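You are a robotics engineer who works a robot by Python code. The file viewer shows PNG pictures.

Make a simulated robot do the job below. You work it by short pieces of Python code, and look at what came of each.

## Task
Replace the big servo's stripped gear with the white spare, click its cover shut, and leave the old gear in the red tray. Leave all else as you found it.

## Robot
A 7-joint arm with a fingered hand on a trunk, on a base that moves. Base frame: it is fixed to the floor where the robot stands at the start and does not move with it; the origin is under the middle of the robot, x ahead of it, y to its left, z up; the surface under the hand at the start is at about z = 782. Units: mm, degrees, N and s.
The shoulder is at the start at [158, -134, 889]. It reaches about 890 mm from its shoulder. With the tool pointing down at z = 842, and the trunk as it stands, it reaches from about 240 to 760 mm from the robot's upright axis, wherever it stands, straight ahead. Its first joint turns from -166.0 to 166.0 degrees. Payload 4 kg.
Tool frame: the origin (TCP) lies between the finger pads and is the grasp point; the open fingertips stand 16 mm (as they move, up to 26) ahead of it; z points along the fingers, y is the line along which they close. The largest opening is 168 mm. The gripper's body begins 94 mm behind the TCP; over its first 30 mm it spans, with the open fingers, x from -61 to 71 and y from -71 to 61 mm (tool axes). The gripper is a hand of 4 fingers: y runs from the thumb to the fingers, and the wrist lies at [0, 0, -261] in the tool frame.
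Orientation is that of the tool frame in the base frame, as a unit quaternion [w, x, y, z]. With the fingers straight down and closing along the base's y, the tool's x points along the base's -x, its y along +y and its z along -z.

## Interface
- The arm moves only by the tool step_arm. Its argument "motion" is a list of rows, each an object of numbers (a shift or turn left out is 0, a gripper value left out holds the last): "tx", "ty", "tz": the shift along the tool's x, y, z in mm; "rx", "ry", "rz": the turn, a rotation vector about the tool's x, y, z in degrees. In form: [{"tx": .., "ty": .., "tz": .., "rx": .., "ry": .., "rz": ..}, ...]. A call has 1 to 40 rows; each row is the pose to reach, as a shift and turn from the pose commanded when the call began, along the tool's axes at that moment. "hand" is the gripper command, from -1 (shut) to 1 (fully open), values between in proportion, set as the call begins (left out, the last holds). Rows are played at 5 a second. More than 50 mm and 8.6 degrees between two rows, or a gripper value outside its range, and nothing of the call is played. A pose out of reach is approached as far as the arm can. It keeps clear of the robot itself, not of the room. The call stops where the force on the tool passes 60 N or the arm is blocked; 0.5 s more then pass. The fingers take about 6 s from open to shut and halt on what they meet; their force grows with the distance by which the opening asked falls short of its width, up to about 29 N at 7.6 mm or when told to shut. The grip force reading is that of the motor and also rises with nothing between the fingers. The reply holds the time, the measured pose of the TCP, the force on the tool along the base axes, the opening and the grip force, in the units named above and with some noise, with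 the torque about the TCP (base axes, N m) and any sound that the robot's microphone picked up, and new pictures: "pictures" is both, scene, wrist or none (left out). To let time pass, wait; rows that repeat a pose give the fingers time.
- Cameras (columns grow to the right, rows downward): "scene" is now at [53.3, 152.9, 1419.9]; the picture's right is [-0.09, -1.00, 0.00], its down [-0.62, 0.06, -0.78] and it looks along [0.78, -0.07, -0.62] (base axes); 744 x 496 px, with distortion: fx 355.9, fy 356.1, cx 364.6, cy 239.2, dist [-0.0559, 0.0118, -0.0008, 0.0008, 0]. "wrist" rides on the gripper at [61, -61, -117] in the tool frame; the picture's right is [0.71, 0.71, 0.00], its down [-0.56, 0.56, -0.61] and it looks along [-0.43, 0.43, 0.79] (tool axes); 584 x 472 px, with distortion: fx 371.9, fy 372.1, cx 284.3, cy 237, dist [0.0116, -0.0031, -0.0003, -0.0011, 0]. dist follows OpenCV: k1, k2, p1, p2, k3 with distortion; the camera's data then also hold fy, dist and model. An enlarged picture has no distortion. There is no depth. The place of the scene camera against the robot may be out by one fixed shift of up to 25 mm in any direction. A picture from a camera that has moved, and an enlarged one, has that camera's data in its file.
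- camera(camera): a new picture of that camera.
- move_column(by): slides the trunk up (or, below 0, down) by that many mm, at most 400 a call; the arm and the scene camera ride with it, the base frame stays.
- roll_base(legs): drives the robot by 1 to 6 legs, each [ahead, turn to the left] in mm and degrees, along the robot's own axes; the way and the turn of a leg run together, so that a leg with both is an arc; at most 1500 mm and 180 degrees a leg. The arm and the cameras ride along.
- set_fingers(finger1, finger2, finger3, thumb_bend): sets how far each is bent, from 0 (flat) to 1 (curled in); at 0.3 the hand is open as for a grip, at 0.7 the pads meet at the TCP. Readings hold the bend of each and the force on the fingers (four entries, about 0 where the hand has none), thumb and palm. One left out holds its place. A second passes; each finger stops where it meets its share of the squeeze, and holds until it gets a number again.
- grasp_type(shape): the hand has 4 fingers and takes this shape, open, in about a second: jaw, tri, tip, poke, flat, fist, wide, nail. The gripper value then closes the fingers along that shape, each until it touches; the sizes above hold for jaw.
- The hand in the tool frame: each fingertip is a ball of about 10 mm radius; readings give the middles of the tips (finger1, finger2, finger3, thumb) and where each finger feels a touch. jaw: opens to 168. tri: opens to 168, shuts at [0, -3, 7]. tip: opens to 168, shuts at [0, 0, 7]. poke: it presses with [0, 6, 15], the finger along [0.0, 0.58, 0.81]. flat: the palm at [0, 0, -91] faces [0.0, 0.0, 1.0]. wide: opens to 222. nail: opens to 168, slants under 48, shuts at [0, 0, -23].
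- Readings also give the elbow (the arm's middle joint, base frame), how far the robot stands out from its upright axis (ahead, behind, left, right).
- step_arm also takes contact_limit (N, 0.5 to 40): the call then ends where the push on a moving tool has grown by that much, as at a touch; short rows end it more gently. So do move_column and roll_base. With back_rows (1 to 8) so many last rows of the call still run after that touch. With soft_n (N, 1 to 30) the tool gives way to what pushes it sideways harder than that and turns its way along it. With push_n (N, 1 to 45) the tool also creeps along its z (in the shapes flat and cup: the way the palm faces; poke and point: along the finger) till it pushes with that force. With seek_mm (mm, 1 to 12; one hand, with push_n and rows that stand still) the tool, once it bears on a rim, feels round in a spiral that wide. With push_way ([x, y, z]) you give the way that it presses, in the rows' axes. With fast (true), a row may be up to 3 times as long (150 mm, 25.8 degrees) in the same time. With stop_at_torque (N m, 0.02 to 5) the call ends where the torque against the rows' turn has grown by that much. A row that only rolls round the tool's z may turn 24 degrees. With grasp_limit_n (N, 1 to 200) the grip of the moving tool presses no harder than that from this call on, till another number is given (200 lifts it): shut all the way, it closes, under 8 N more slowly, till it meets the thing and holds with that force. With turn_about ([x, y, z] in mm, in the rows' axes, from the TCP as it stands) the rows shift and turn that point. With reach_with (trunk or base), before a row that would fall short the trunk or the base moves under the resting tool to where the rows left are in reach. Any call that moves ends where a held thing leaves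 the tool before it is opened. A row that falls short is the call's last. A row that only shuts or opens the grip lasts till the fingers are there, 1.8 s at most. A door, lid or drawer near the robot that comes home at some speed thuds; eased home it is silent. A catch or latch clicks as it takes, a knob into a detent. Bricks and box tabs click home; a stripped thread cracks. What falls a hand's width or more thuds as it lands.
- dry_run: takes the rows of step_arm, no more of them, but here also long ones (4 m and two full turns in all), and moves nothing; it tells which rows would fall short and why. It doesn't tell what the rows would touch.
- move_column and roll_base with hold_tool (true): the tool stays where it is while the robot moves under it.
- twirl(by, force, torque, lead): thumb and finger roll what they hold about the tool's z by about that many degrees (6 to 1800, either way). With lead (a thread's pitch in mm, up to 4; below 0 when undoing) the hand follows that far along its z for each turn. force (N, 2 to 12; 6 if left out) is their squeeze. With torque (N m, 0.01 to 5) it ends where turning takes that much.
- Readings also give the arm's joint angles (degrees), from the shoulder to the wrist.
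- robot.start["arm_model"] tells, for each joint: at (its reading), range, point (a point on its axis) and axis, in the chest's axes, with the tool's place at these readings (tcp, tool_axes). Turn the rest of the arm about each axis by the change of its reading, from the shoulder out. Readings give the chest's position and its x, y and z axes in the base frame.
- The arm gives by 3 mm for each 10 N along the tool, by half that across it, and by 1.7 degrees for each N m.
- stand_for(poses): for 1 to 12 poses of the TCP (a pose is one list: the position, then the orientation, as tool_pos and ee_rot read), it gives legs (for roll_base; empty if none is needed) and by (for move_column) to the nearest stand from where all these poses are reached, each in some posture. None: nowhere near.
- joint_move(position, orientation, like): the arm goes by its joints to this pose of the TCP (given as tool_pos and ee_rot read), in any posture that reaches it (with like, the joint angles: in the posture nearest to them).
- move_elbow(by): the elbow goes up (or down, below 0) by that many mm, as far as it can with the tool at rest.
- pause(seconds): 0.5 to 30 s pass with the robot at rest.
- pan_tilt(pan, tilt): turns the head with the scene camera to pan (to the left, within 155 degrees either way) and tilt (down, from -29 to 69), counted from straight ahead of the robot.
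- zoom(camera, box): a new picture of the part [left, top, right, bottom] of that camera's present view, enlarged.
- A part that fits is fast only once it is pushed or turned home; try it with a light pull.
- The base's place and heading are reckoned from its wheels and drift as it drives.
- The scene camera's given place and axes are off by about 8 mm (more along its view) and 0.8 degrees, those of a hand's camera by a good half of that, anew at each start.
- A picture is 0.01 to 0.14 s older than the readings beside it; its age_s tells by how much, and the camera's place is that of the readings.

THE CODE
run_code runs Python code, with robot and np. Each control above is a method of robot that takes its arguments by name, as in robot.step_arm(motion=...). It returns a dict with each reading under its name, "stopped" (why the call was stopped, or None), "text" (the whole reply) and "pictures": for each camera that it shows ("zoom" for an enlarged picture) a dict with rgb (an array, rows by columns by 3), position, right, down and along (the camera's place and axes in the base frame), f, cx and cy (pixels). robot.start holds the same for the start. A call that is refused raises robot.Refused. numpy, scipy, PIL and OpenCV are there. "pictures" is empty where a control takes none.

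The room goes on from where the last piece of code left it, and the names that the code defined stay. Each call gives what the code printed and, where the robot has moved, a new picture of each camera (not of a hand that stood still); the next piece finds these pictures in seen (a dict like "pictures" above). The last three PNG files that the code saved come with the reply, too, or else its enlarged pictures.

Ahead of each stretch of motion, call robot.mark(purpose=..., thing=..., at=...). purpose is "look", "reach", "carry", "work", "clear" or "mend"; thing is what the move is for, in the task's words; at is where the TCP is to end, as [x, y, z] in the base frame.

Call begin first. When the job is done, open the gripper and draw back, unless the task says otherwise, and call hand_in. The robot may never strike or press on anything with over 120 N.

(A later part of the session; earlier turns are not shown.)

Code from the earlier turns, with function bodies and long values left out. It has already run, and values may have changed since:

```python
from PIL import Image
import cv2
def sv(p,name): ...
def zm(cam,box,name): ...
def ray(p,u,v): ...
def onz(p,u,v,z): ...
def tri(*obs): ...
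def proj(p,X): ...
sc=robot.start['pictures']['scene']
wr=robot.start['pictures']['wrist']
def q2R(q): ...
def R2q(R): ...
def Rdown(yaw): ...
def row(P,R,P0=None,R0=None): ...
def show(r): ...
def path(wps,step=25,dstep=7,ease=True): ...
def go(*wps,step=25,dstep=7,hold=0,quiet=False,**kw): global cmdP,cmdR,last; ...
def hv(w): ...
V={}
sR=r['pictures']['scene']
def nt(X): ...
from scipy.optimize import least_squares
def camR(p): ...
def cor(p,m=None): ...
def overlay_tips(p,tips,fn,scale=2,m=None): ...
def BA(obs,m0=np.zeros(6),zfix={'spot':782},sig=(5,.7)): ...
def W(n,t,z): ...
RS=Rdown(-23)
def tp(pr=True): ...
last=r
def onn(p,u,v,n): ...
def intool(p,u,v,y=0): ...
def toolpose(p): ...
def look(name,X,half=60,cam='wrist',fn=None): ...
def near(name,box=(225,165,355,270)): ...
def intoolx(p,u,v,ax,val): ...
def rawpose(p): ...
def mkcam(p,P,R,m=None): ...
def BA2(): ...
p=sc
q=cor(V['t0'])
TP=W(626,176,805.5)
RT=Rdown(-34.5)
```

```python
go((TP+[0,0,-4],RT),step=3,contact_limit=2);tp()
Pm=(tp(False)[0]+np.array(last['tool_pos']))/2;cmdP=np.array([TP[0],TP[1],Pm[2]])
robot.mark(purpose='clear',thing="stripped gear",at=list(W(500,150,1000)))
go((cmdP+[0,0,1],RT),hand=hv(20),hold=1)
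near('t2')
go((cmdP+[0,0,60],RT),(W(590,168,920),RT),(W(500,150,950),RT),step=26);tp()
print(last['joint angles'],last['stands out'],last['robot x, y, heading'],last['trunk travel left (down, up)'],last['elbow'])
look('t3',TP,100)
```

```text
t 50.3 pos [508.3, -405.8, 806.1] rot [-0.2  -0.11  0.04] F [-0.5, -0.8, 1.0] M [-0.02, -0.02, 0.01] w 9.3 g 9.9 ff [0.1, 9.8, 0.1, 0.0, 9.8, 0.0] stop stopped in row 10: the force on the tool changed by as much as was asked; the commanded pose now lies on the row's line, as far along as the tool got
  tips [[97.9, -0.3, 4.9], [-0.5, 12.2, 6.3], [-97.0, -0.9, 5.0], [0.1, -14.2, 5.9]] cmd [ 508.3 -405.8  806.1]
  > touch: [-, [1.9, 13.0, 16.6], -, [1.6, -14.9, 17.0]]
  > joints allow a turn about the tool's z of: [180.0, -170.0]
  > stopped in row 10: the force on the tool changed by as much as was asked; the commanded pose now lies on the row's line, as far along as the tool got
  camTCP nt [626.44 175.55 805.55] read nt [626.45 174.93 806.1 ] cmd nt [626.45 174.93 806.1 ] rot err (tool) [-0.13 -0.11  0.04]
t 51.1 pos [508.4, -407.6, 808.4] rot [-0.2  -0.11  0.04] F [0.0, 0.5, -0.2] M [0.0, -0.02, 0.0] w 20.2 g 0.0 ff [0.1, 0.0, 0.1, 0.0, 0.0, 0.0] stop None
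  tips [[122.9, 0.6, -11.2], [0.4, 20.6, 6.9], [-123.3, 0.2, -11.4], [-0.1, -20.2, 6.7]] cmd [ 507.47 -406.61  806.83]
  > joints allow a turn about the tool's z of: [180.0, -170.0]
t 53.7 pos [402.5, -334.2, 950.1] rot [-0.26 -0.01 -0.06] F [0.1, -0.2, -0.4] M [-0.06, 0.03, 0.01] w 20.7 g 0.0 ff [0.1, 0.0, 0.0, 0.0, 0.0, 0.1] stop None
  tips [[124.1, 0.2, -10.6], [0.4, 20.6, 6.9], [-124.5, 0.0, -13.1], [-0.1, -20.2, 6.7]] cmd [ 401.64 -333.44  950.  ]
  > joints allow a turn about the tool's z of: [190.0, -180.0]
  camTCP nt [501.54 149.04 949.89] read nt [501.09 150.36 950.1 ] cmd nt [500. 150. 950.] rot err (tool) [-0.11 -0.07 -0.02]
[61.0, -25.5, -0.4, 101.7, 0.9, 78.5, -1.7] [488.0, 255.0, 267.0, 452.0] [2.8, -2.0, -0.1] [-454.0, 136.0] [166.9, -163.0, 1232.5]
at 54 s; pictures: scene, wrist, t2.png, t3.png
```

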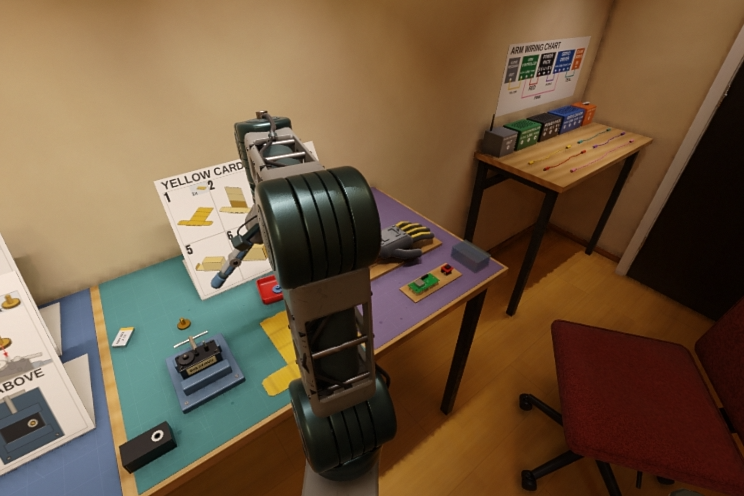

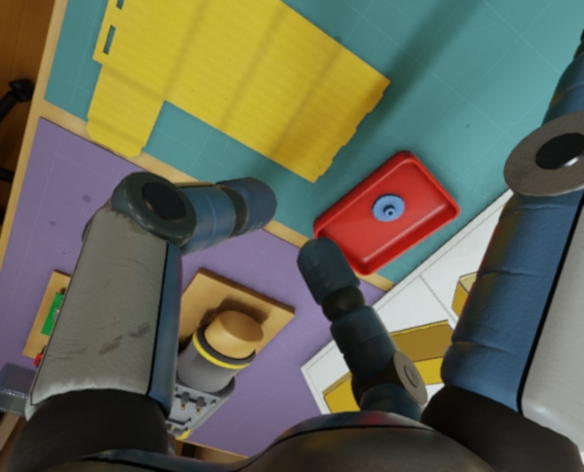

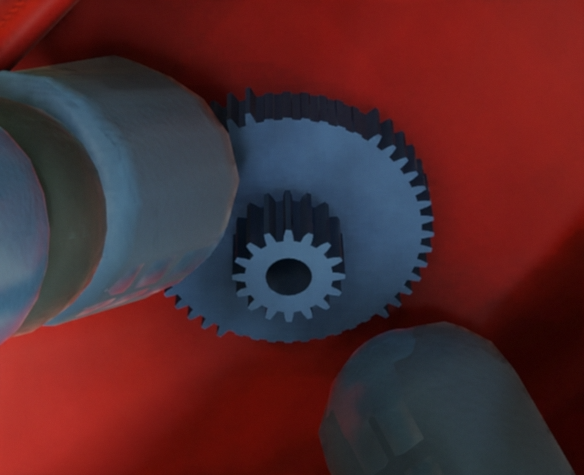

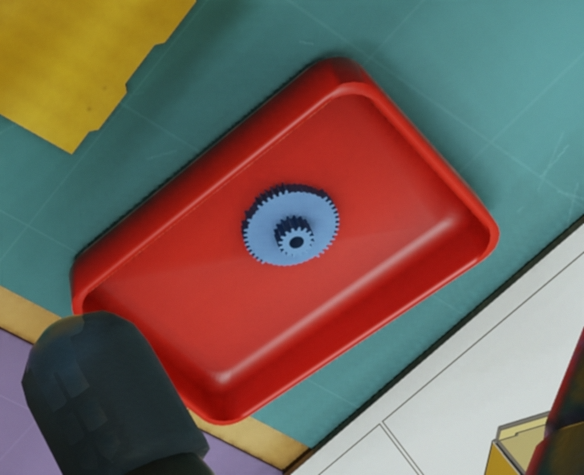

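```python
p=seen['wrist'];V['t3f']=p;q=cor(p)
for k,uv in {'cardBR':(301,369),'edge':(33,100),'edge2':(3,222),'gl1':(295,307),'gl2':(201,267)}.items(): print(k,nt(onz(q,*uv,781)))
q=cor(wr)
for uv in [(518,2),(560,70),(583,105),(575,75)]:
    o,d=ray(q,*uv);s=((np.array([63,-2])-o[:2])@d[:2])/(d[:2]@d[:2]);X=o+s*d;print(uv,X,np.linalg.norm(X[:2]-[63,-2]))
o,d=ray(sc,564,124);A=np.c_[d,-np.array([-0.134,0.991,0])];s=np.linalg.lstsq(A,np.array([372.3,-104.7,1284])-o,rcond=None);print('wrist half',s[0],s[1])
q=cor(V['w6']);print([onz(q,*uv,200) for uv in[(90,0),(50,55)]])
zm('scene',[500,280,744,496],'a.png')
```

```text
cardBR [706.13 427.65 781.  ]
edge [337.95 249.08 781.  ]
edge2 [337.14 383.32 781.  ]
gl1 [632.35 332.11 781.  ]
gl2 [516.79 334.56 781.  ]
(518, 2) [145.74  56.44 624.64] 101.30220456536223
(560, 70) [193.18  61.48 787.15] 144.83433408761726
(583, 105) [210.79  59.45 849.23] 160.05347895450456
(575, 75) [192.31  61.53 807.1 ] 144.06845542193784
wrist half [410.31  32.06] [153.15]
[array([ 221.91, -153.73,  200.  ]), array([ 183.57, -241.01,  200.  ])]
at 54 s; pictures: a.png
```

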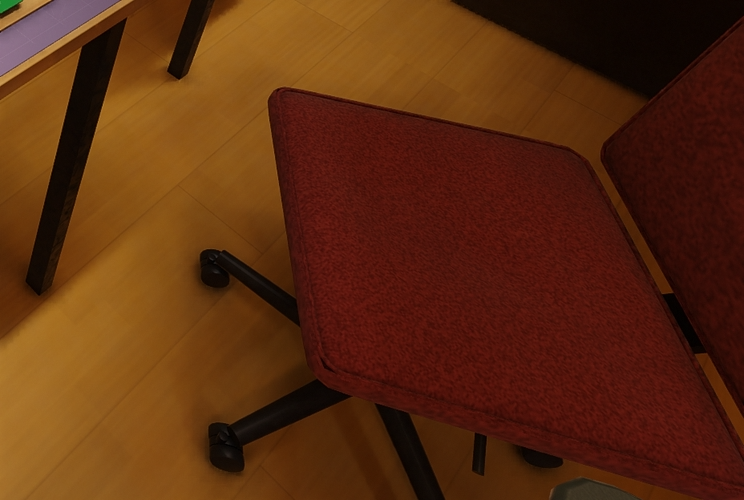

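```python
robot.mark(purpose='reach',thing="white spare gear",at=list(W(847,490,803)))
r=robot.move_column(by=100);last=r;show(r)
r=robot.roll_base(legs=[[0,-50]]);last=r;show(r);print(r['robot x, y, heading'])
```

```text
t 55.5 pos [402.3, -334.0, 1051.2] rot [-0.2  -0.11  0.04] F [0.5, 0.0, 0.7] M [-0.02, 0.01, 0.02] w 20.7 g 0.0 ff [0.1, 0.0, 0.0, 0.0, 0.0, 0.0] stop None
  tips [[124.1, 0.2, -10.6], [0.4, 20.6, 6.9], [-124.5, 0.0, -13.1], [-0.1, -20.2, 6.7]] cmd [ 401.64 -333.44  950.  ]
t 58.2 pos [1.9, -522.9, 1050.9] rot [ -0.1   -0.06 -50.23] F [-0.5, -0.1, -0.1] M [-0.01, -0.02, -0.04] w 20.7 g 0.0 ff [0.1, 0.1, 0.0, 0.0, 0.1, 0.0] stop None
  tips [[124.1, 0.2, -10.6], [0.4, 20.6, 6.9], [-124.5, 0.0, -13.1], [-0.1, -20.2, 6.7]] cmd [ 401.64 -333.44  950.  ]
[1.7, -1.5, -50.0]
at 58 s; pictures: scene, wrist
```

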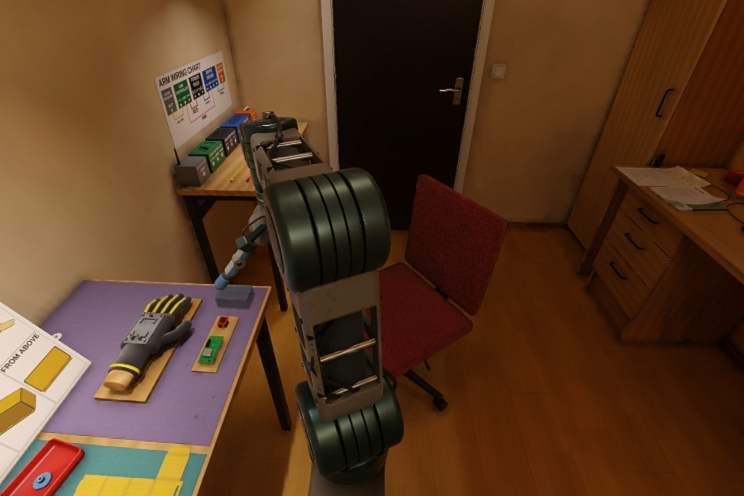

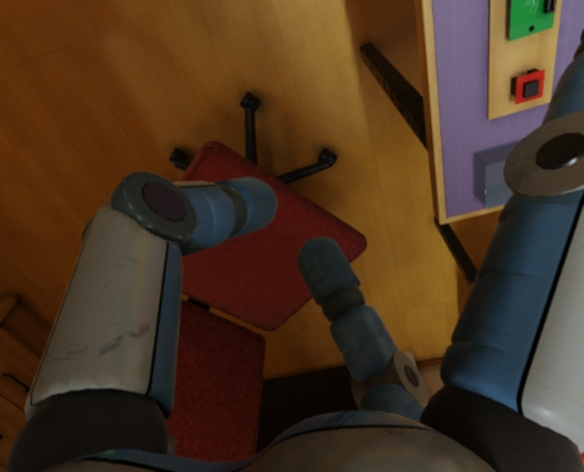

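```python
p=seen['wrist'];q=cor(p);s=seen['scene']
for k,uv,z in [('wheel',(250,98),25),('wheel2',(176,155),25),('wheel3',(329,156),25),('leg',(366,48),0)]: print(k,nt(onz(q,*uv,z)))
print('wheelS',nt(onz(s,441,405,25)))
X,e=tri((q,211,141),(sR,568,452));print('seat',nt(X),e)
X,e=tri((q,367,243),(sR,553,321));print('seat2',nt(X),e)
for z in (850,900,950,1000): print('back',nt(onz(s,506,220,z)),nt(onz(s,420,175,z)))
print('seatback',nt(onz(s,472,327,480)))
# sweep
def foot(n,t,h):
    a=np.radians(h);f=np.array([np.cos(a),np.sin(a)]);r=np.array([-f[1],f[0]]);return f,r
def dist(pt,n,t,h):
    f,r=foot(n,t,h);d=np.array(pt)-[n,t];x=abs(d@f)-255;y=abs(d@r)-267;return np.hypot(max(x,0),max(y,0))
for H,dd,rr in [(78,242,95),(74,262,72),(70,290,45)]:
    h=np.radians(H);S=[(dd*np.cos(h)+rr*(np.sin(h)-np.sin(a)),dd*np.sin(h)+rr*(np.cos(a)-np.cos(h)),np.degrees(a)) for a in np.linspace(h,0,40)]
    print(H,np.round(S[-1]),[round(min(dist(pt,*x) for x in S)) for pt in [(14,660),(367,635)]], 'mast n',max(x[0]-62*np.cos(np.radians(x[2]))+163*np.sin(np.radians(x[2])) for x in S))
```

```text
wheel [ 33.48 688.05  25.  ]
wheel2 [-263.87  787.45   25.  ]
wheel3 [217.03 941.37  25.  ]
leg [392.59 663.27   0.  ]
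wheelS [-268.16  780.55   25.  ]
seat [-26.49 664.27 362.64] [0.63, 0.63]
seat2 [ 257.3  1038.99  397.47] [5.89, 5.89]
back [-417.38 1011.54  850.  ] [-141.13 1353.6   850.  ]
back [-384.52  932.53  900.  ] [-128.71 1249.28  900.  ]
back [-351.66  853.52  950.  ] [-116.28 1144.96  950.  ]
back [-318.79  774.51 1000.  ] [-103.86 1040.64 1000.  ]
seatback [-331.63  840.85  480.  ]
78 [143. 312.   0.] [19, 32] mast n 196.86216326680702
74 [141. 304.   0.] [23, 38] mast n 211.8131276013458
70 [141. 302.   0.] [20, 37] mast n 231.15048986635554
at 58 s; pictures: none, as the robot has not moved
```

```python
r=robot.roll_base(legs=[[0,-47],[255,0],[101,74]]);last=r;show(r);print(r['robot x, y, heading'],nt(np.array(r['robot x, y, heading'])),r['joint angles'])
r=robot.pan_tilt(pan=3,tilt=48);last=r
```

```text
t 65.4 pos [245.2, -804.9, 1052.3] rot [ -0.1   -0.05 -24.18] F [-0.2, 0.0, -0.5] M [-0.03, -0.02, 0.01] w 20.7 g 0.0 ff [0.0, 0.0, 0.0, 0.0, 0.0, 0.0] stop None
  tips [[123.7, 0.9, -12.6], [0.4, 20.6, 6.9], [-124.5, 0.0, -13.1], [-0.1, -20.2, 6.7]] cmd [ 401.64 -333.44  950.  ]
[17.2, -332.6, -24.3] [145.79 299.44 -24.3 ] [60.9, -25.3, -0.4, 101.6, 0.8, 78.6, -1.8]
at 67 s; pictures: scene, wrist
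```

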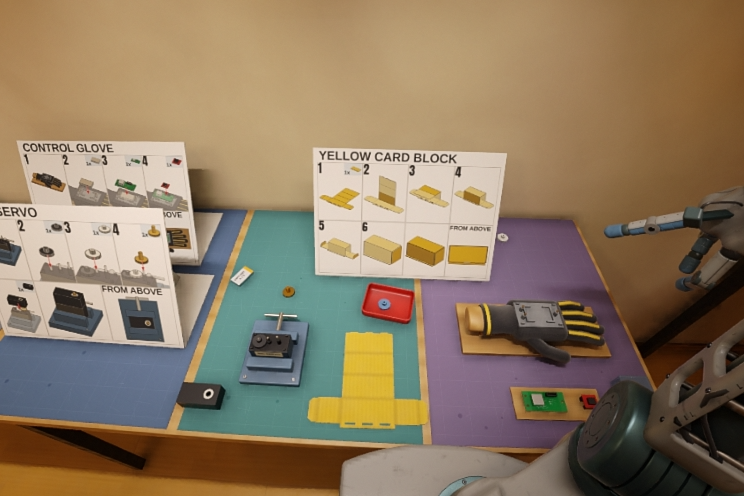

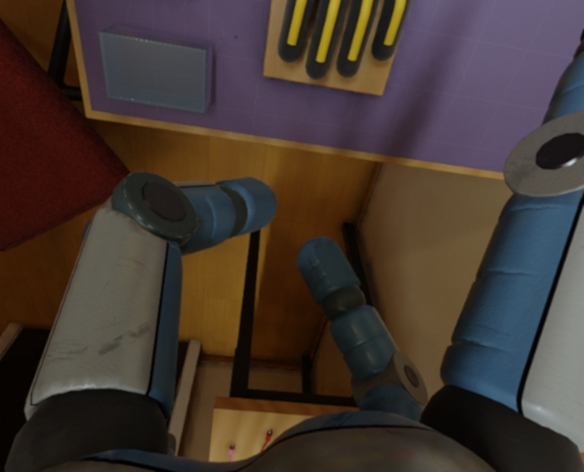

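```python
s=seen['scene'];p=seen['wrist'];q=cor(p);V['s12']=s
P,R=rawpose(p);cmdP=(P+np.array(last['tool_pos']))/2
yaw=np.degrees(np.arctan2(R[1,1],R[0,1]));print(yaw,nt(cmdP));cmdR=Rdown(yaw)
for k,uv,z in [('wallfloor',(372,165),0),('wallfloor2',(315,360),0),('skirt top',(383,163),70),('tblFR',(86,116),781),('tblR',(500,179),781)]: print(k,nt(onz(q,*uv,z)))
for k,uv,z in [('gear',(503,238),787),('blue',(384,305),790),('gold',(289,293),787),('cardBR',(490,281),781),('cardBL',(315,276),781),('cardTR',(507,153),1057),('tblBR',(573,220),781),('tblB',(250,210),781),('tblF',(427,445),781)]: print(k,nt(onz(s,*uv,z)))
A1=zm('scene',[460,140,610,290],'a.png');A2=zm('scene',[473,217,533,257],'b.png');A3=zm('scene',[170,275,370,415],'c.png')
```

```text
-58.53918584664701 [ 540.71  644.77 1050.41]
wallfloor [ 911.22 1075.55    0.  ]
wallfloor2 [ 945.07 2205.56    0.  ]
skirt top [ 920.99 1032.01   70.  ]
tblFR [341.16 718.08 781.  ]
tblR [805.73 720.5  781.  ]
gear [852.59 491.31 787.  ]
blue [629.52 164.62 790.  ]
gold [656.61 -62.3  787.  ]
cardBR [711.6  428.78 781.  ]
cardBL [713.2   -7.36 781.  ]
cardTR [ 856.28  423.87 1057.  ]
tblBR [936.45 718.92 781.  ]
tblB [ 946.61 -231.55  781.  ]
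tblF [341.   242.63 781.  ]
at 67 s; pictures: a.png, b.png, c.png
```

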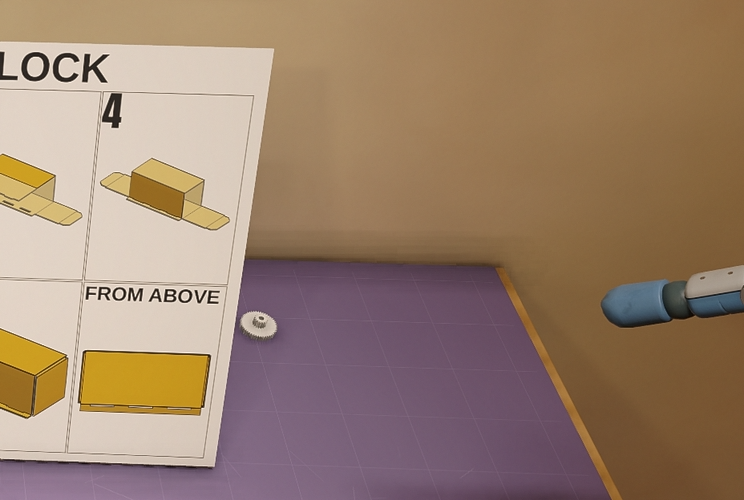

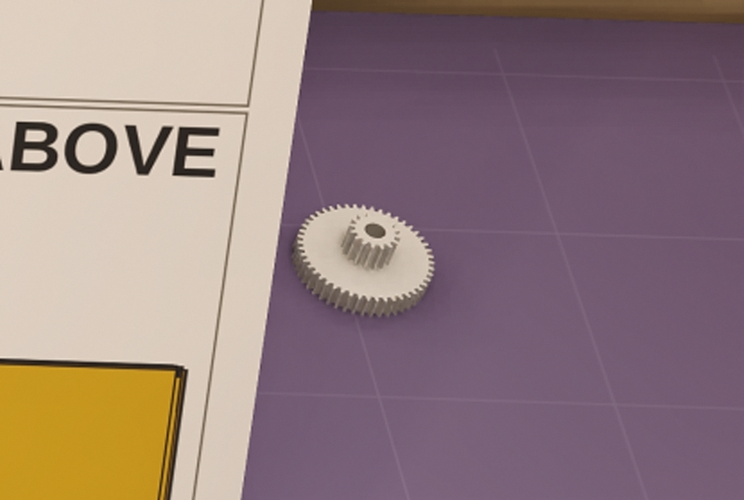

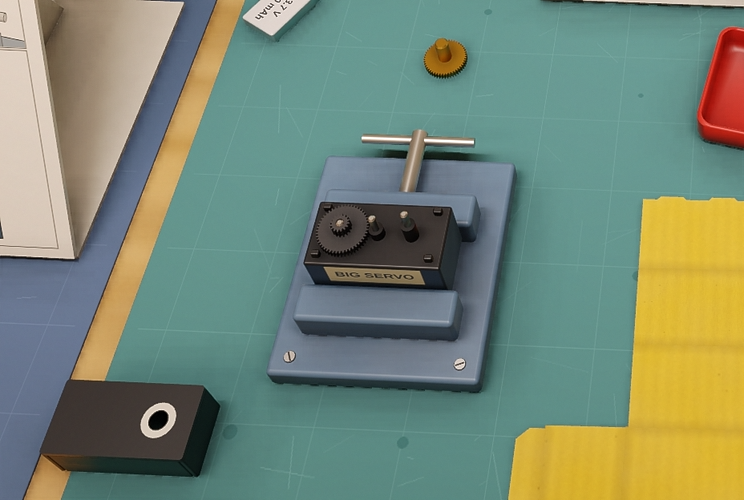

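```python
for k,pp,uv,z in [('cardBR',A1,(215,467),781),('cardTR',A1,(274,48),1057),('gear',A2,(375,231),794.5),('back',A2,(500,16),781)]: print(k,nt(onz(pp,*uv,z)))
RW=Rdown(5)
print(robot.dry_run(motion=[row(W(770,590,900),RW),row(W(850,575,840),RW),row(W(850,490,830),RW),row(W(850,490,803),RW)])['text'])
robot.mark(purpose='reach',thing="white spare gear",at=list(W(850,490,803)))
go((W(775,590,900),RW),step=26,hand=hv(24),hold=1);tp();print(last['joint angles'],last['chest position'])
look('x0',W(850,490,790),60)
zm('scene',[460,110,680,300],'a.png')
```

```text
cardBR [711.87 427.22 781.  ]
cardTR [ 855.97  423.52 1057.  ]
gear [855.05 490.87 794.5 ]
back [938.91 543.46 781.  ]
every row is in reach
fingertips at the last pose, as now bent (base frame): [[580.0, -660.0, 816.0], [610.0, -782.0, 796.0], [601.0, -907.0, 816.0], [570.0, -785.0, 796.0]]
t 70.0 pos [481.9, -845.5, 901.1] rot [ 0.    0.   -0.22] F [-0.1, -0.4, 0.7] M [0.0, 0.02, -0.02] w 24.1 g 0.0 ff [0.0, 0.0, 0.1, 0.0, 0.1, 0.1] stop None
  tips [[123.7, 0.9, -12.6], [-0.7, 22.1, 6.7], [-124.5, 0.0, -13.1], [-0.1, -21.3, 6.6]] cmd [ 482.86 -845.91  900.  ]
  > joints allow a turn about the tool's z of: [230.0, -120.0]
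  camTCP nt [774.7  590.65 898.91] read nt [773.95 589.99 901.1 ] cmd nt [775. 590. 900.] rot err (tool) [ 0.04 -0.05  0.28]
[44.7, -25.5, 43.0, 69.5, 0.0, 67.6, -48.0] [14.8, -334.7, 1069.8]
at 70 s; pictures: scene, wrist, x0.png, a.png
```

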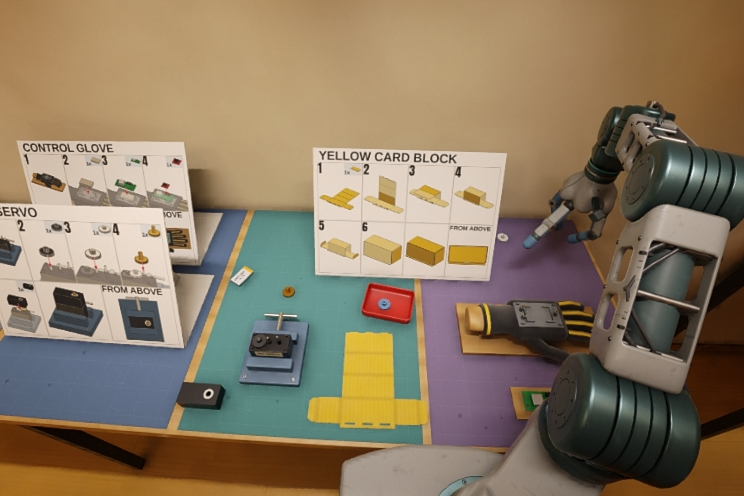

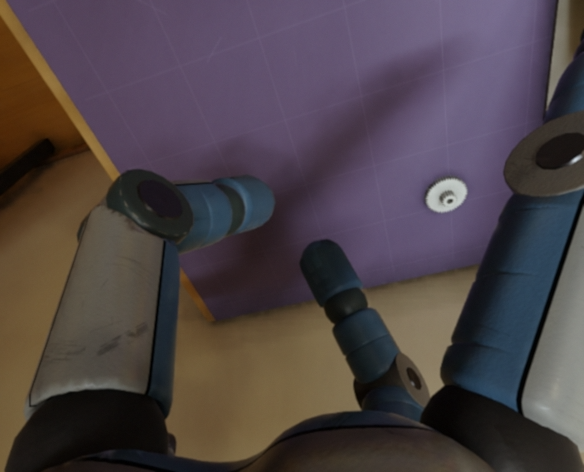

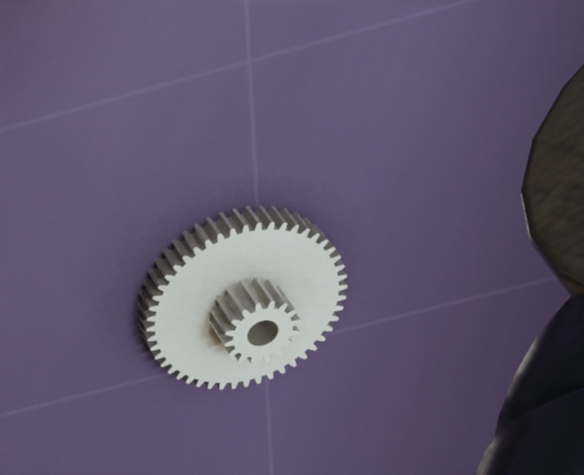

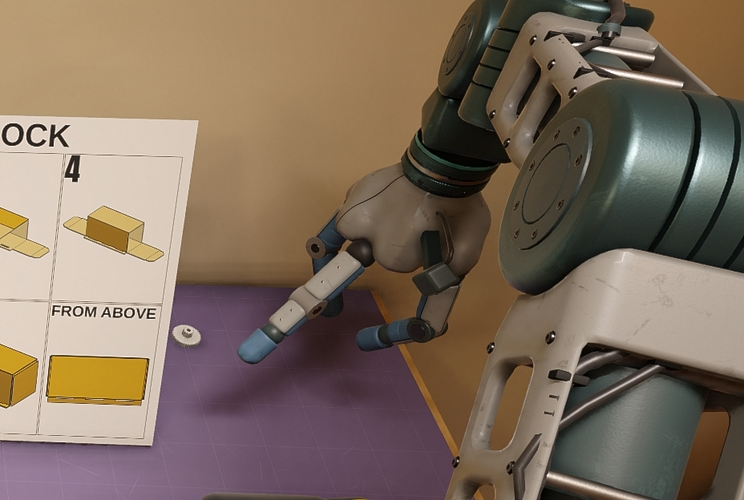

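```python
p=seen['wrist'];p['P']=cmdP.copy();q=cor(p)
for k,uv,z in [('foot1',(556,2),781),('foot2',(545,113),781),('back1',(215,322),781),('back2',(476,266),781)]: print(k,nt(onz(q,*uv,z)))
SG=onz(cor(V['x0']),262.5,332.5,794);print(nt(SG))
A4=robot.zoom(camera='scene',box=[460,110,680,300])['pictures']['zoom']
Rm=cmdR.as_matrix()
for nm,t in {'f1':[124,0,-13],'th':[0,-21,7],'cam':[65,-66,-120],'wrist':[0,0,-261],'palm':[0,0,-120]}.items(): print(nm,proj(A4,cmdP+Rm@np.array(t)))
a=np.radians(-24.3-44.7+25.5);ax=np.array([-np.sin(a),np.cos(a),0])
for h in (30,40,50): print(h,proj(A4,cmdP+[0,0,261]+ax*h))
zm('scene',[560,95,680,215],'a.png')
```

```text
foot1 [750.84 429.05 781.  ]
foot2 [814.06 428.95 781.  ]
back1 [934.89 714.39 781.  ]
back2 [936.97 472.46 781.  ]
[853.66 494.16 794.  ]
f1 [252.68 354.47]
th [365.   339.41]
cam [423.36 294.69]
wrist [507.31  65.34]
palm [412.23 218.96]
30 [460.5   56.73]
40 [445.14  53.91]
50 [429.91  51.11]
at 70 s; pictures: a.png
```

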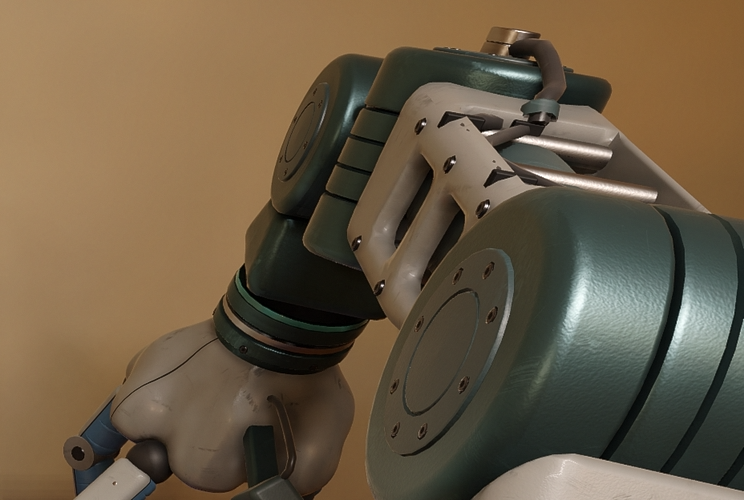

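```python
RW=Rdown(3)
go((W(838,572,842),RW),step=16,hand=hv(22));tp()
go((W(849,530,828),RW),(W(853,494.5,820),RW),step=5,contact_limit=5,hold=1);tp();print(last['joint angles'])
near('x1',(225,130,355,235))
zm('scene',[460,130,640,290],'a.png')
```

```text
t 71.8 pos [547.4, -854.5, 841.1] rot [-0.08  0.08  0.08] F [0.5, -1.0, -1.3] M [-0.01, 0.01, -0.01] w 22.3 g 0.0 ff [0.0, 0.0, 0.1, 0.0, 0.0, 0.1] stop None
  tips [[123.7, 0.9, -12.6], [-0.5, 21.0, 7.2], [-124.5, 0.0, -13.1], [-0.1, -19.8, 7.0]] cmd [ 547.88 -853.96  842.  ]
  > joints allow a turn about the tool's z of: [220.0, -130.0]
  camTCP nt [838.62 572.23 840.62] read nt [837.76 572.69 841.1 ] cmd nt [838. 572. 842.] rot err (tool) [ 0.08 -0.19 -0.  ]
t 75.8 pos [593.0, -788.9, 819.5] rot [-0.16 -0.    0.08] F [0.4, -0.8, -0.9] M [-0.01, 0.04, -0.02] w 22.3 g 0.0 ff [0.0, 0.1, 0.0, 0.0, 0.0, 0.1] stop None
  tips [[123.7, 0.9, -12.6], [-0.5, 21.0, 7.2], [-124.5, 0.0, -13.1], [-0.1, -19.8, 7.0]] cmd [ 591.97 -788.48  820.  ]
  > joints allow a turn about the tool's z of: [220.0, -130.0]
  camTCP nt [853.83 494.84 819.81] read nt [854.11 494.48 819.5 ] cmd nt [853.  494.5 820. ] rot err (tool) [-0.05 -0.24 -0.17]
[33.6, -24.1, 60.2, 54.8, 0.5, 64.8, -37.1]
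at 76 s; pictures: scene, wrist, x1.png, a.png
```

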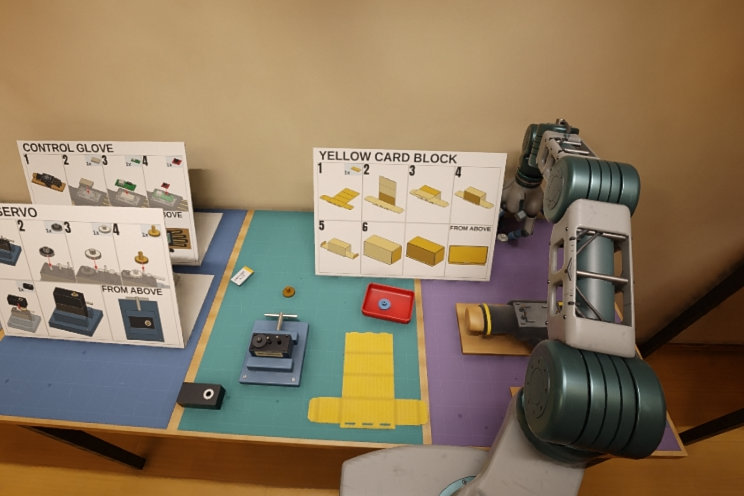

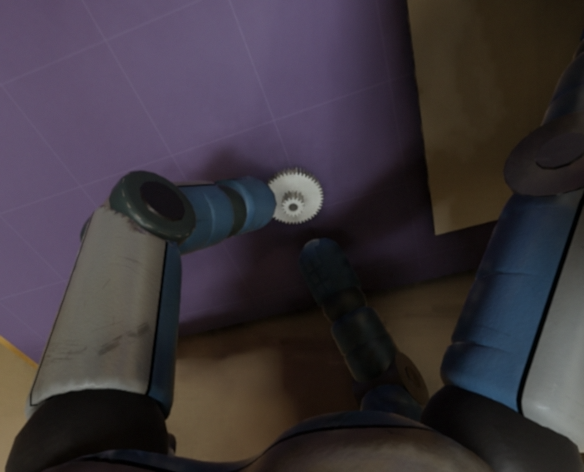

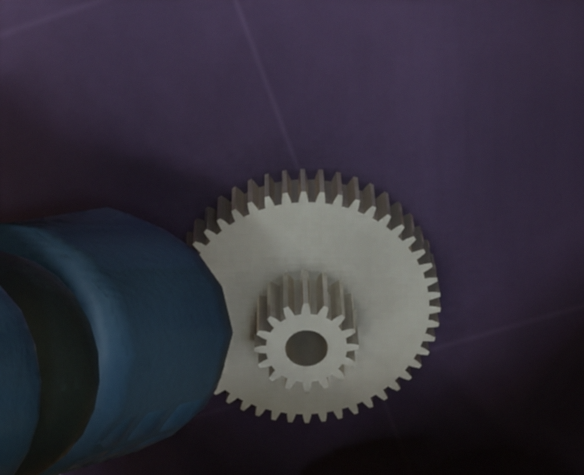

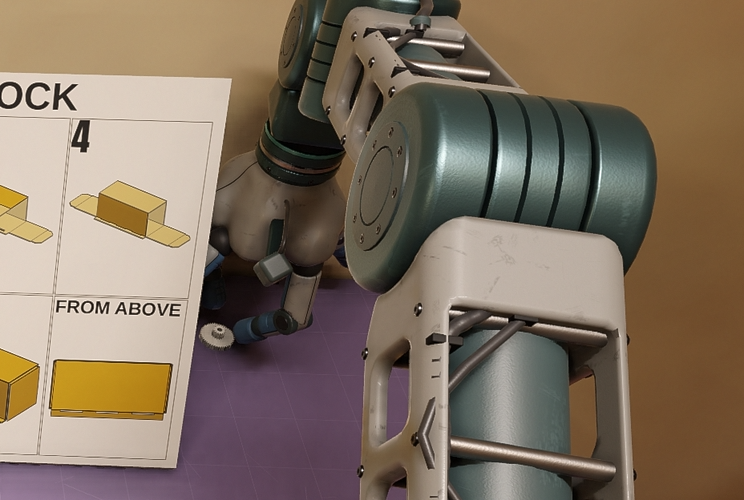

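```python
from scipy.ndimage import map_coordinates, gaussian_filter
from scipy.optimize import minimize
def tcam(p): return mkcam(p,np.zeros(3),np.eye(3))
def projN(q,X):
    d=X-q['position'];z=d@q['along'];return np.c_[q['cx']+q['f']*(d@q['right'])/z,q['cy']+q['f']*(d@q['down'])/z]
def crop(p,box,fn,s=4,gam=0.7):
    im=p['rgb'][box[1]:box[3],box[0]:box[2]].astype(float);im=(255*(im/np.percentile(im,99.5)).clip(0,1)**gam).astype(np.uint8)
    im=cv2.resize(im,None,fx=s,fy=s,interpolation=cv2.INTER_CUBIC);Image.fromarray(im).save(fn);return im
def hullpts(mask):
    n,lab,st,_=cv2.connectedComponentsWithStats(mask.astype(np.uint8));k=1+np.argmax(st[1:,4])
    c=cv2.findContours((lab==k).astype(np.uint8),cv2.RETR_EXTERNAL,cv2.CHAIN_APPROX_NONE)[0][0];return cv2.convexHull(c)[:,0].astype(float)
for nm in ('x0','x1'):
    g=gaussian_filter(V[nm]['rgb'][...,1].astype(float),0.7);top=np.percentile(g,97);H=hullpts(g>top*0.85)
    for z in (785,787,789):
        X=np.array([nt(onz(cor(V[nm]),*uv,z)) for uv in H])[:,:2]
        s=least_squares(lambda c:np.linalg.norm(X-c[:2],axis=1)-c[2],[*X.mean(0),14.5],loss='cauchy',f_scale=.1);print(nm,z,s.x,np.median(abs(s.fun)))
print([nt(onz(cor(V['x1']),306.5,348,z)) for z in (792,794,796)])
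# blue references
for nm,pts,z in [('b0',[(425,258),(420,210),(408,300),(135,285),(150,325),(200,360),(380,335)],13.9),('t2',[(434,220),(430,252),(412,292),(388,317),(408,160),(217,336),(178,309)],18.5)]:
    X=np.array([intoolx(V[nm],*uv,2,z) for uv in pts])[:,:2]
    s=least_squares(lambda c:np.linalg.norm(X-c[:2],axis=1)-c[2],[*X.mean(0),14.5]);print(nm,s.x,s.fun)
print(intoolx(V['t2'],289,277,2,11.5))
```

```text
x0 785 [855.1  493.57  14.35] 0.02342120256648439
x0 787 [853.66 494.16  14.22] 0.02318984348729991
x0 789 [852.22 494.75  14.1 ] 0.022958940074719436
x1 785 [854.09 489.94  11.95] 0.43776912220391395
x1 787 [852.43 489.89  11.89] 0.4460125242755897
x1 789 [852.33 491.79  13.96] 0.03129156414361667
[array([854.83, 492.65, 792.  ]), array([853.61, 492.27, 794.  ]), array([852.39, 491.9 , 796.  ])]
b0 [-0.37 -1.11 14.64] [ 0.09  0.26 -0.29 -0.52  0.36  0.28 -0.18]
t2 [ 0.09  0.44 14.51] [ 0.07 -0.09 -0.01  0.02  0.    0.04 -0.04]
[ 0.05  0.51 11.5 ]
at 76 s; pictures: none, as the robot has not moved
```

```python
def gear_outline(N,rt,rr,wt,wr):
    pts=[];nrm=[]
    for k in range(N):
        a=2*np.pi*k/N;e=np.array([np.cos(a),np.sin(a)]);f=np.array([-e[1],e[0]])
        pts.append(rt*e);nrm.append(e)
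        for sg in (1,-1):
            for s in (.25,.5,.75):
                pts.append((rr+(rt-rr)*s)*e+sg*f*(wr+(wt-wr)*s)/2);v=sg*f*(rt-rr)+e*(wr-wt)/2;nrm.append(v/np.linalg.norm(v))
        a+=np.pi/N;e=np.array([np.cos(a),np.sin(a)]);pts.append(rr*e);nrm.append(e)
    return np.array(pts),np.array(nrm)
def polar(p,c,r0=11.5,r1=16.5,R=np.eye(3)):
    q=tcam(p);rs=np.arange(r0,r1,0.025);th=np.radians(np.arange(0,360,.25));rr,tt=np.meshgrid(rs,th,indexing='ij')
    X=np.c_[(rr*np.cos(tt)).ravel(),(rr*np.sin(tt)).ravel(),np.zeros(rr.size)]@R.T+c;uv=projN(q,X)
    im=np.stack([map_coordinates(p['rgb'][...,k].astype(float),uv[:,::-1].T,order=1) for k in range(3)],-1).reshape(*rr.shape,3)
    im=(255*(im/np.percentile(im,99.5)).clip(0,1)**.7).astype(np.uint8)
    for r in np.arange(np.ceil(r0),r1,1): im[int(round((r-r0)/.025)),::6]=(255,0,0) if r!=14 else (0,255,0)
    return im
cx1=intoolx(V['x1'],306.5,348,2,26);print(cx1)
P,R=toolpose(V['x0']);
Image.fromarray(np.vstack([polar(V['t2'],[.07,.47,18.5]),polar(V['x1'],[cx1[0],cx1[1],33]),polar(V['b1'],[.95,0,17.1])])).save('a.png')
```

```text
[ 1.84  1.51 26.  ]
at 76 s; pictures: a.png
```

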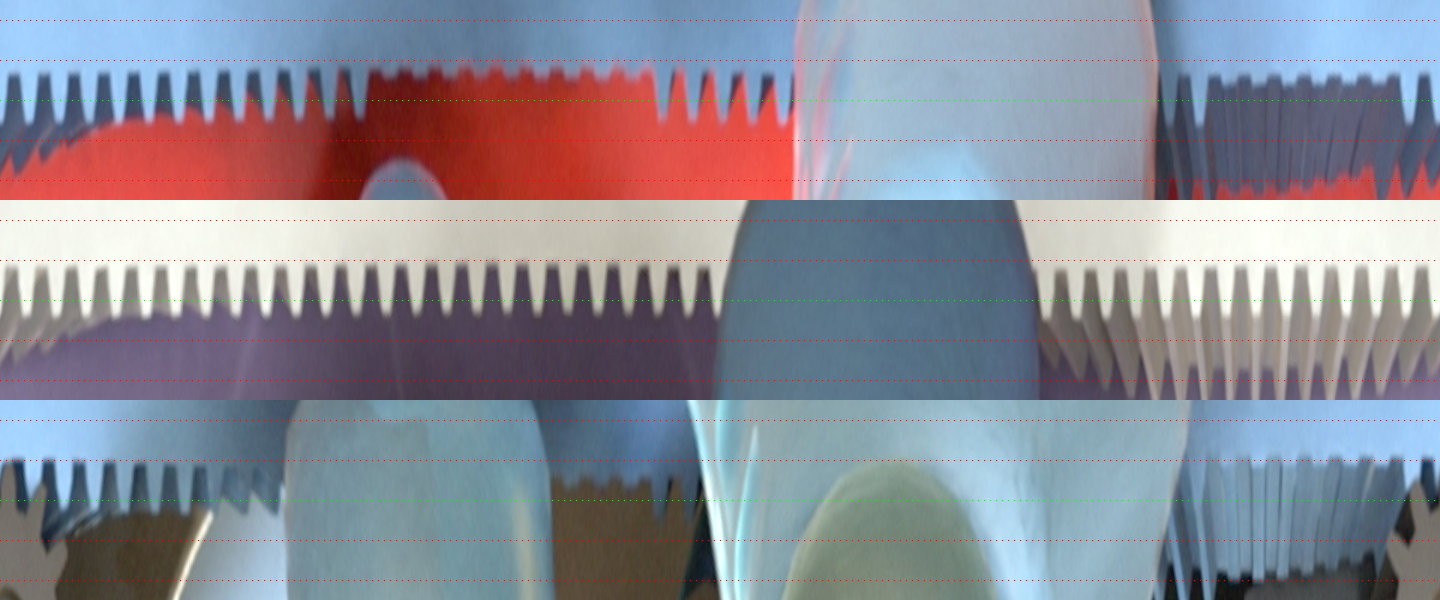

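```python
go((cmdP+cmdR.apply([1.3,2.1,6]),RW),(cmdP+cmdR.apply([1.3,2.1,17.3]),RW),step=4,contact_limit=4,hold=1);tp()
near('x2')
```

```text
t 77.4 pos [593.5, -786.8, 801.8] rot [-0.25  0.07  0.08] F [0.7, 0.1, -0.5] M [-0.02, -0.02, 0.01] w 22.3 g 0.1 ff [0.0, 0.0, 0.0, 0.0, 0.0, 0.0] stop None
  tips [[123.7, 0.9, -12.6], [-0.5, 21.0, 7.2], [-124.5, 0.0, -13.1], [-0.1, -19.8, 7.0]] cmd [ 594.   -787.08  802.7 ]
  > joints allow a turn about the tool's z of: [220.0, -140.0]
  camTCP nt [853.85 492.94 802.41] read nt [853.75 492.35 801.8 ] cmd nt [854.32 492.41 802.7 ] rot err (tool) [ 0.04 -0.24 -0.11]
at 77 s; pictures: scene, wrist, x2.png
```

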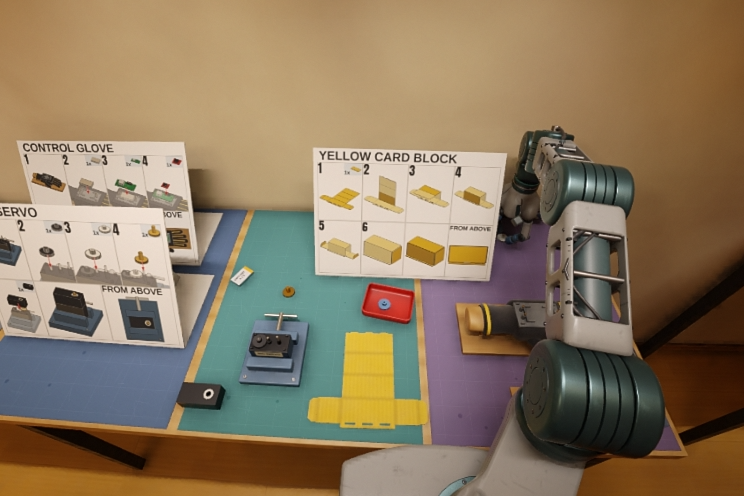

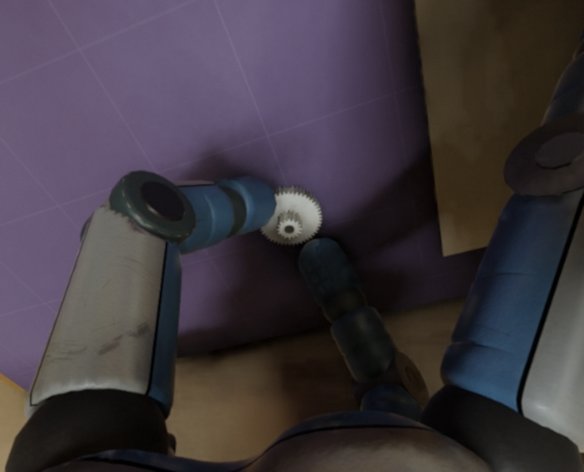

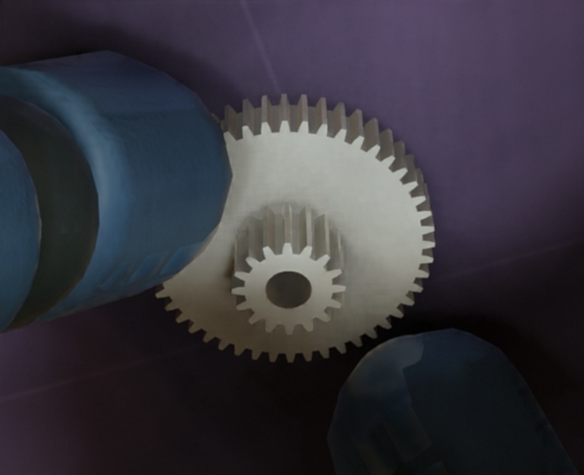

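```python
print(intoolx(V['x2'],289,290,2,9.8))
SGp=cmdP.copy()
go((SGp,RW),hand=-1,grasp_limit_n=10,hold=8);tp()
near('x3')
robot.mark(purpose='carry',thing="white spare gear",at=list(W(495,-48,874)))
if last['grasp_force']>7 and min(last['finger forces'][1],last['finger forces'][4])>7:
    go((SGp+W(-2,2,22),RW),step=6);tp()
    near('x4')
```

```text
[-0.19  0.73  9.8 ]
t 80.2 pos [593.3, -787.1, 803.1] rot [-0.16 -0.    0.08] F [0.4, -0.9, 3.6] M [-0.02, 0.0, 0.03] w 6.1 g 10.3 ff [0.0, 10.8, 0.0, 0.1, 9.9, 0.0] stop None
  tips [[97.4, 0.4, 5.5], [0.2, 13.9, 7.3], [-98.3, -0.5, 4.6], [-0.2, -12.5, 6.8]] cmd [ 594.   -787.08  802.7 ]
  > mean force: [0.17, -0.08, 1.68]
  > touch: [-, [-0.1, 14.2, 18.2], -, [3.1, -13.6, 18.4]]
  > joints allow a turn about the tool's z of: [220.0, -140.0]
  camTCP nt [854.51 493.13 802.1 ] read nt [853.68 492.71 803.1 ] cmd nt [854.32 492.41 802.7 ] rot err (tool) [-0.13 -0.25 -0.  ]
t 81.6 pos [591.7, -788.3, 822.9] rot [-0.25  0.07  0.08] F [-0.1, -0.4, -1.2] M [-0.01, 0.01, 0.01] w 6.0 g 9.9 ff [0.1, 10.1, 0.0, 0.0, 9.7, 0.1] stop None
  tips [[97.6, -0.1, 4.8], [0.2, 13.9, 7.3], [-98.3, -0.5, 4.6], [-0.2, -12.5, 6.8]] cmd [ 591.38 -788.13  824.7 ]
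  > touch: [-, [0.1, 13.7, 18.7], -, [2.6, -14.4, 17.9]]
  > joints allow a turn about the tool's z of: [220.0, -130.0]
  camTCP nt [851.91 493.84 823.08] read nt [852.68 494.44 822.9 ] cmd nt [852.32 494.41 824.7 ] rot err (tool) [-0.05 -0.31 -0.09]
at 82 s; pictures: scene, wrist, x3.png, x4.png
```

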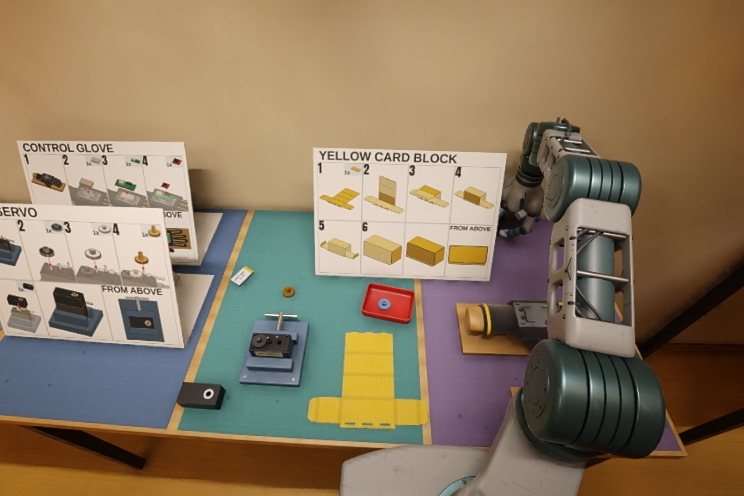

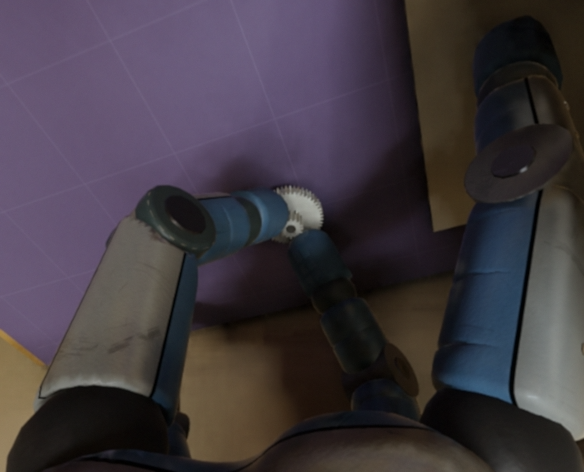

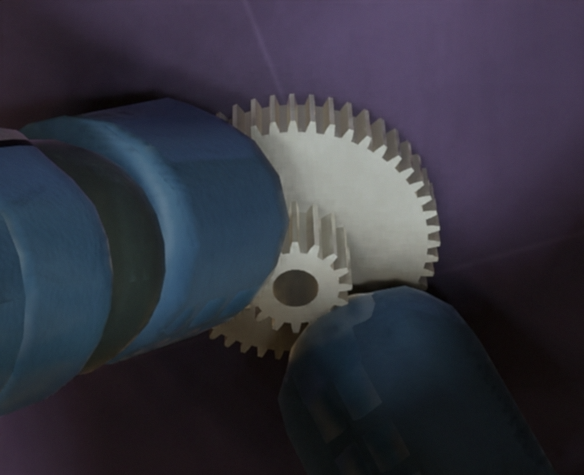

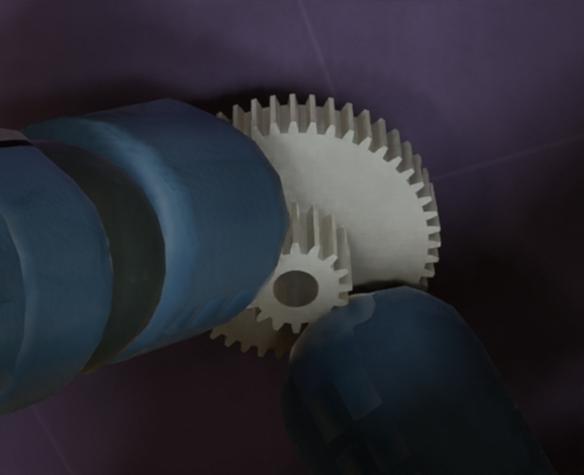

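```python
wps=[(W(848,535,830),RW),(W(832,572,848),RW),(W(765,582,905),RW),(W(650,510,945),Rdown(-3)),(W(570,350,955),Rdown(-10)),(W(530,100,940),Rdown(-20)),(W(520,-22,913),RS)]
print(robot.dry_run(motion=[row(*w) for w in wps]+[row(W(495,-50,874),RS),row(W(652,-55,803),RS),row(W(500,-100,920),RS),row(W(400,-175,803),RS)])['text'])
go(*wps[:2],step=12);tp()
if not last['stopped']:
    go(*wps[2:],step=30,hold=2);tp();print(last['joint angles'])
    V['y0f']=robot.camera(camera='wrist')['pictures']['wrist']
    look('y0',W(494.5,-48,864),75);near('y0g')
```

```text
every row is in reach
fingertips at the last pose, as now bent (base frame): [[476.0, 94.0, 795.0], [450.0, -1.0, 794.0], [399.0, -85.0, 796.0], [426.0, 10.0, 794.0]]
t 83.7 pos [541.2, -852.1, 849.2] rot [-0.16 -0.    0.08] F [-0.3, -1.1, -0.2] M [-0.01, 0.0, -0.01] w 6.0 g 9.8 ff [0.0, 10.1, 0.0, 0.0, 9.8, 0.0] stop None
  tips [[97.6, -0.1, 4.8], [0.2, 13.9, 7.3], [-98.3, -0.5, 4.6], [-0.2, -12.5, 6.8]] cmd [ 542.36 -851.62  848.  ]
  > touch: [-, [0.4, 13.8, 17.6], -, [4.0, -14.8, 18.0]]
  > joints allow a turn about the tool's z of: [220.0, -130.0]
  camTCP nt [832.34 573.55 846.67] read nt [831.12 572.9  849.2 ] cmd nt [832. 572. 848.] rot err (tool) [-0.06 -0.19 -0.11]
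t 90.0 pos [488.3, -182.1, 908.9] rot [-0.22  0.13 -0.  ] F [-0.7, 1.1, 0.5] M [0.02, -0.02, -0.01] w 6.0 g 10.5 ff [0.0, 9.6, 0.1, 0.0, 9.5, 0.1] stop None
  tips [[97.6, -0.1, 4.8], [0.2, 13.9, 7.3], [-98.3, -0.5, 4.6], [-0.2, -12.5, 6.8]] cmd [ 487.26 -182.93  913.  ]
  > mean force: [0.12, 0.1, 0.05]
  > touch: [-, [-0.6, 14.3, 18.2], -, [3.0, -13.5, 18.1]]
  > joints allow a turn about the tool's z of: [110.0, -240.0]
  camTCP nt [519.63 -23.25 908.87] read nt [520.63 -23.17 908.9 ] cmd nt [520. -22. 913.] rot err (tool) [-0.   -0.06  0.05]
[-4.6, -61.1, 14.4, 112.8, 0.1, 52.9, 64.6]
at 90 s; pictures: scene, wrist, y0.png, y0g.png
```

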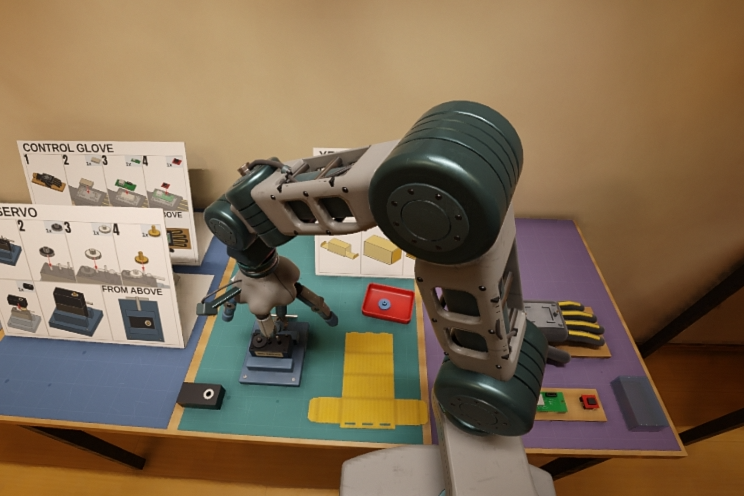

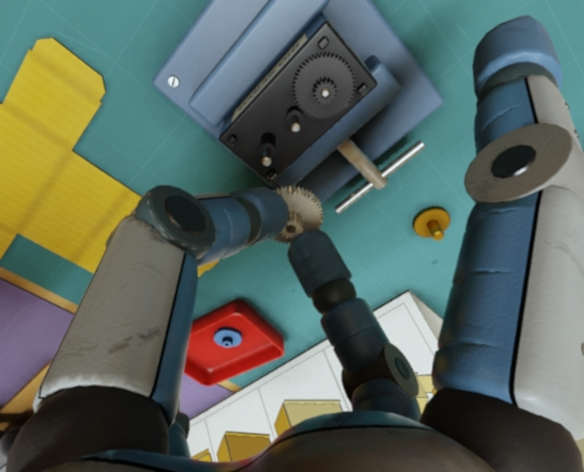

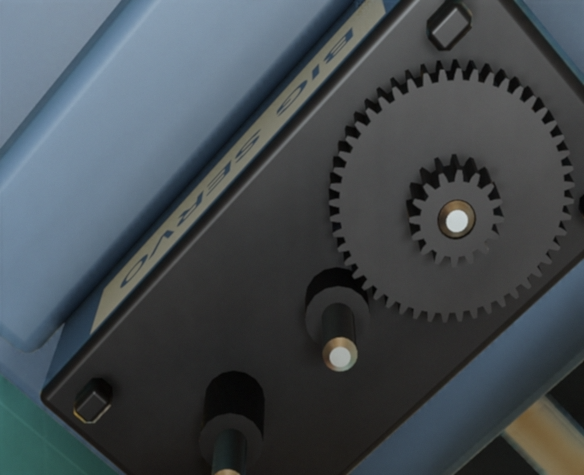

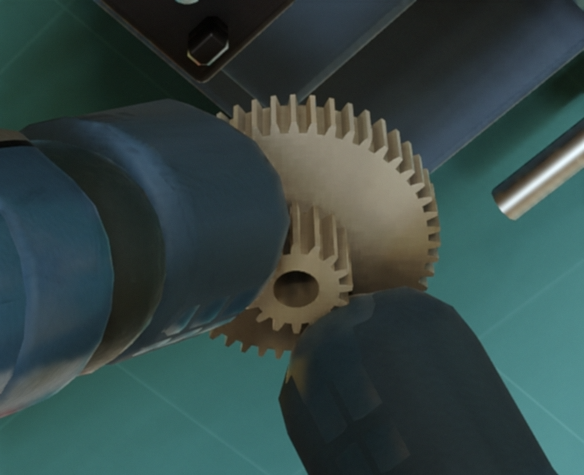

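```python
near('y0p',(235,75,355,172));near('y0s',(135,50,215,115))
def blob(p,u,v,r=16,fr=.5):
    g=gaussian_filter(p['rgb'].min(2).astype(float),.7);u=int(u);v=int(v);s=g[max(0,v-r):v+r+1,max(0,u-r):u+r+1];th=g[v,u]*fr+np.percentile(s,25)*(1-fr)
    H=hullpts(s>th);m=cv2.moments(H.astype(np.float32));return np.array([m['m10']/m['m00']+max(0,u-r),m['m01']/m['m00']+max(0,v-r)])
```

```text
at 90 s; pictures: y0p.png, y0s.png
```

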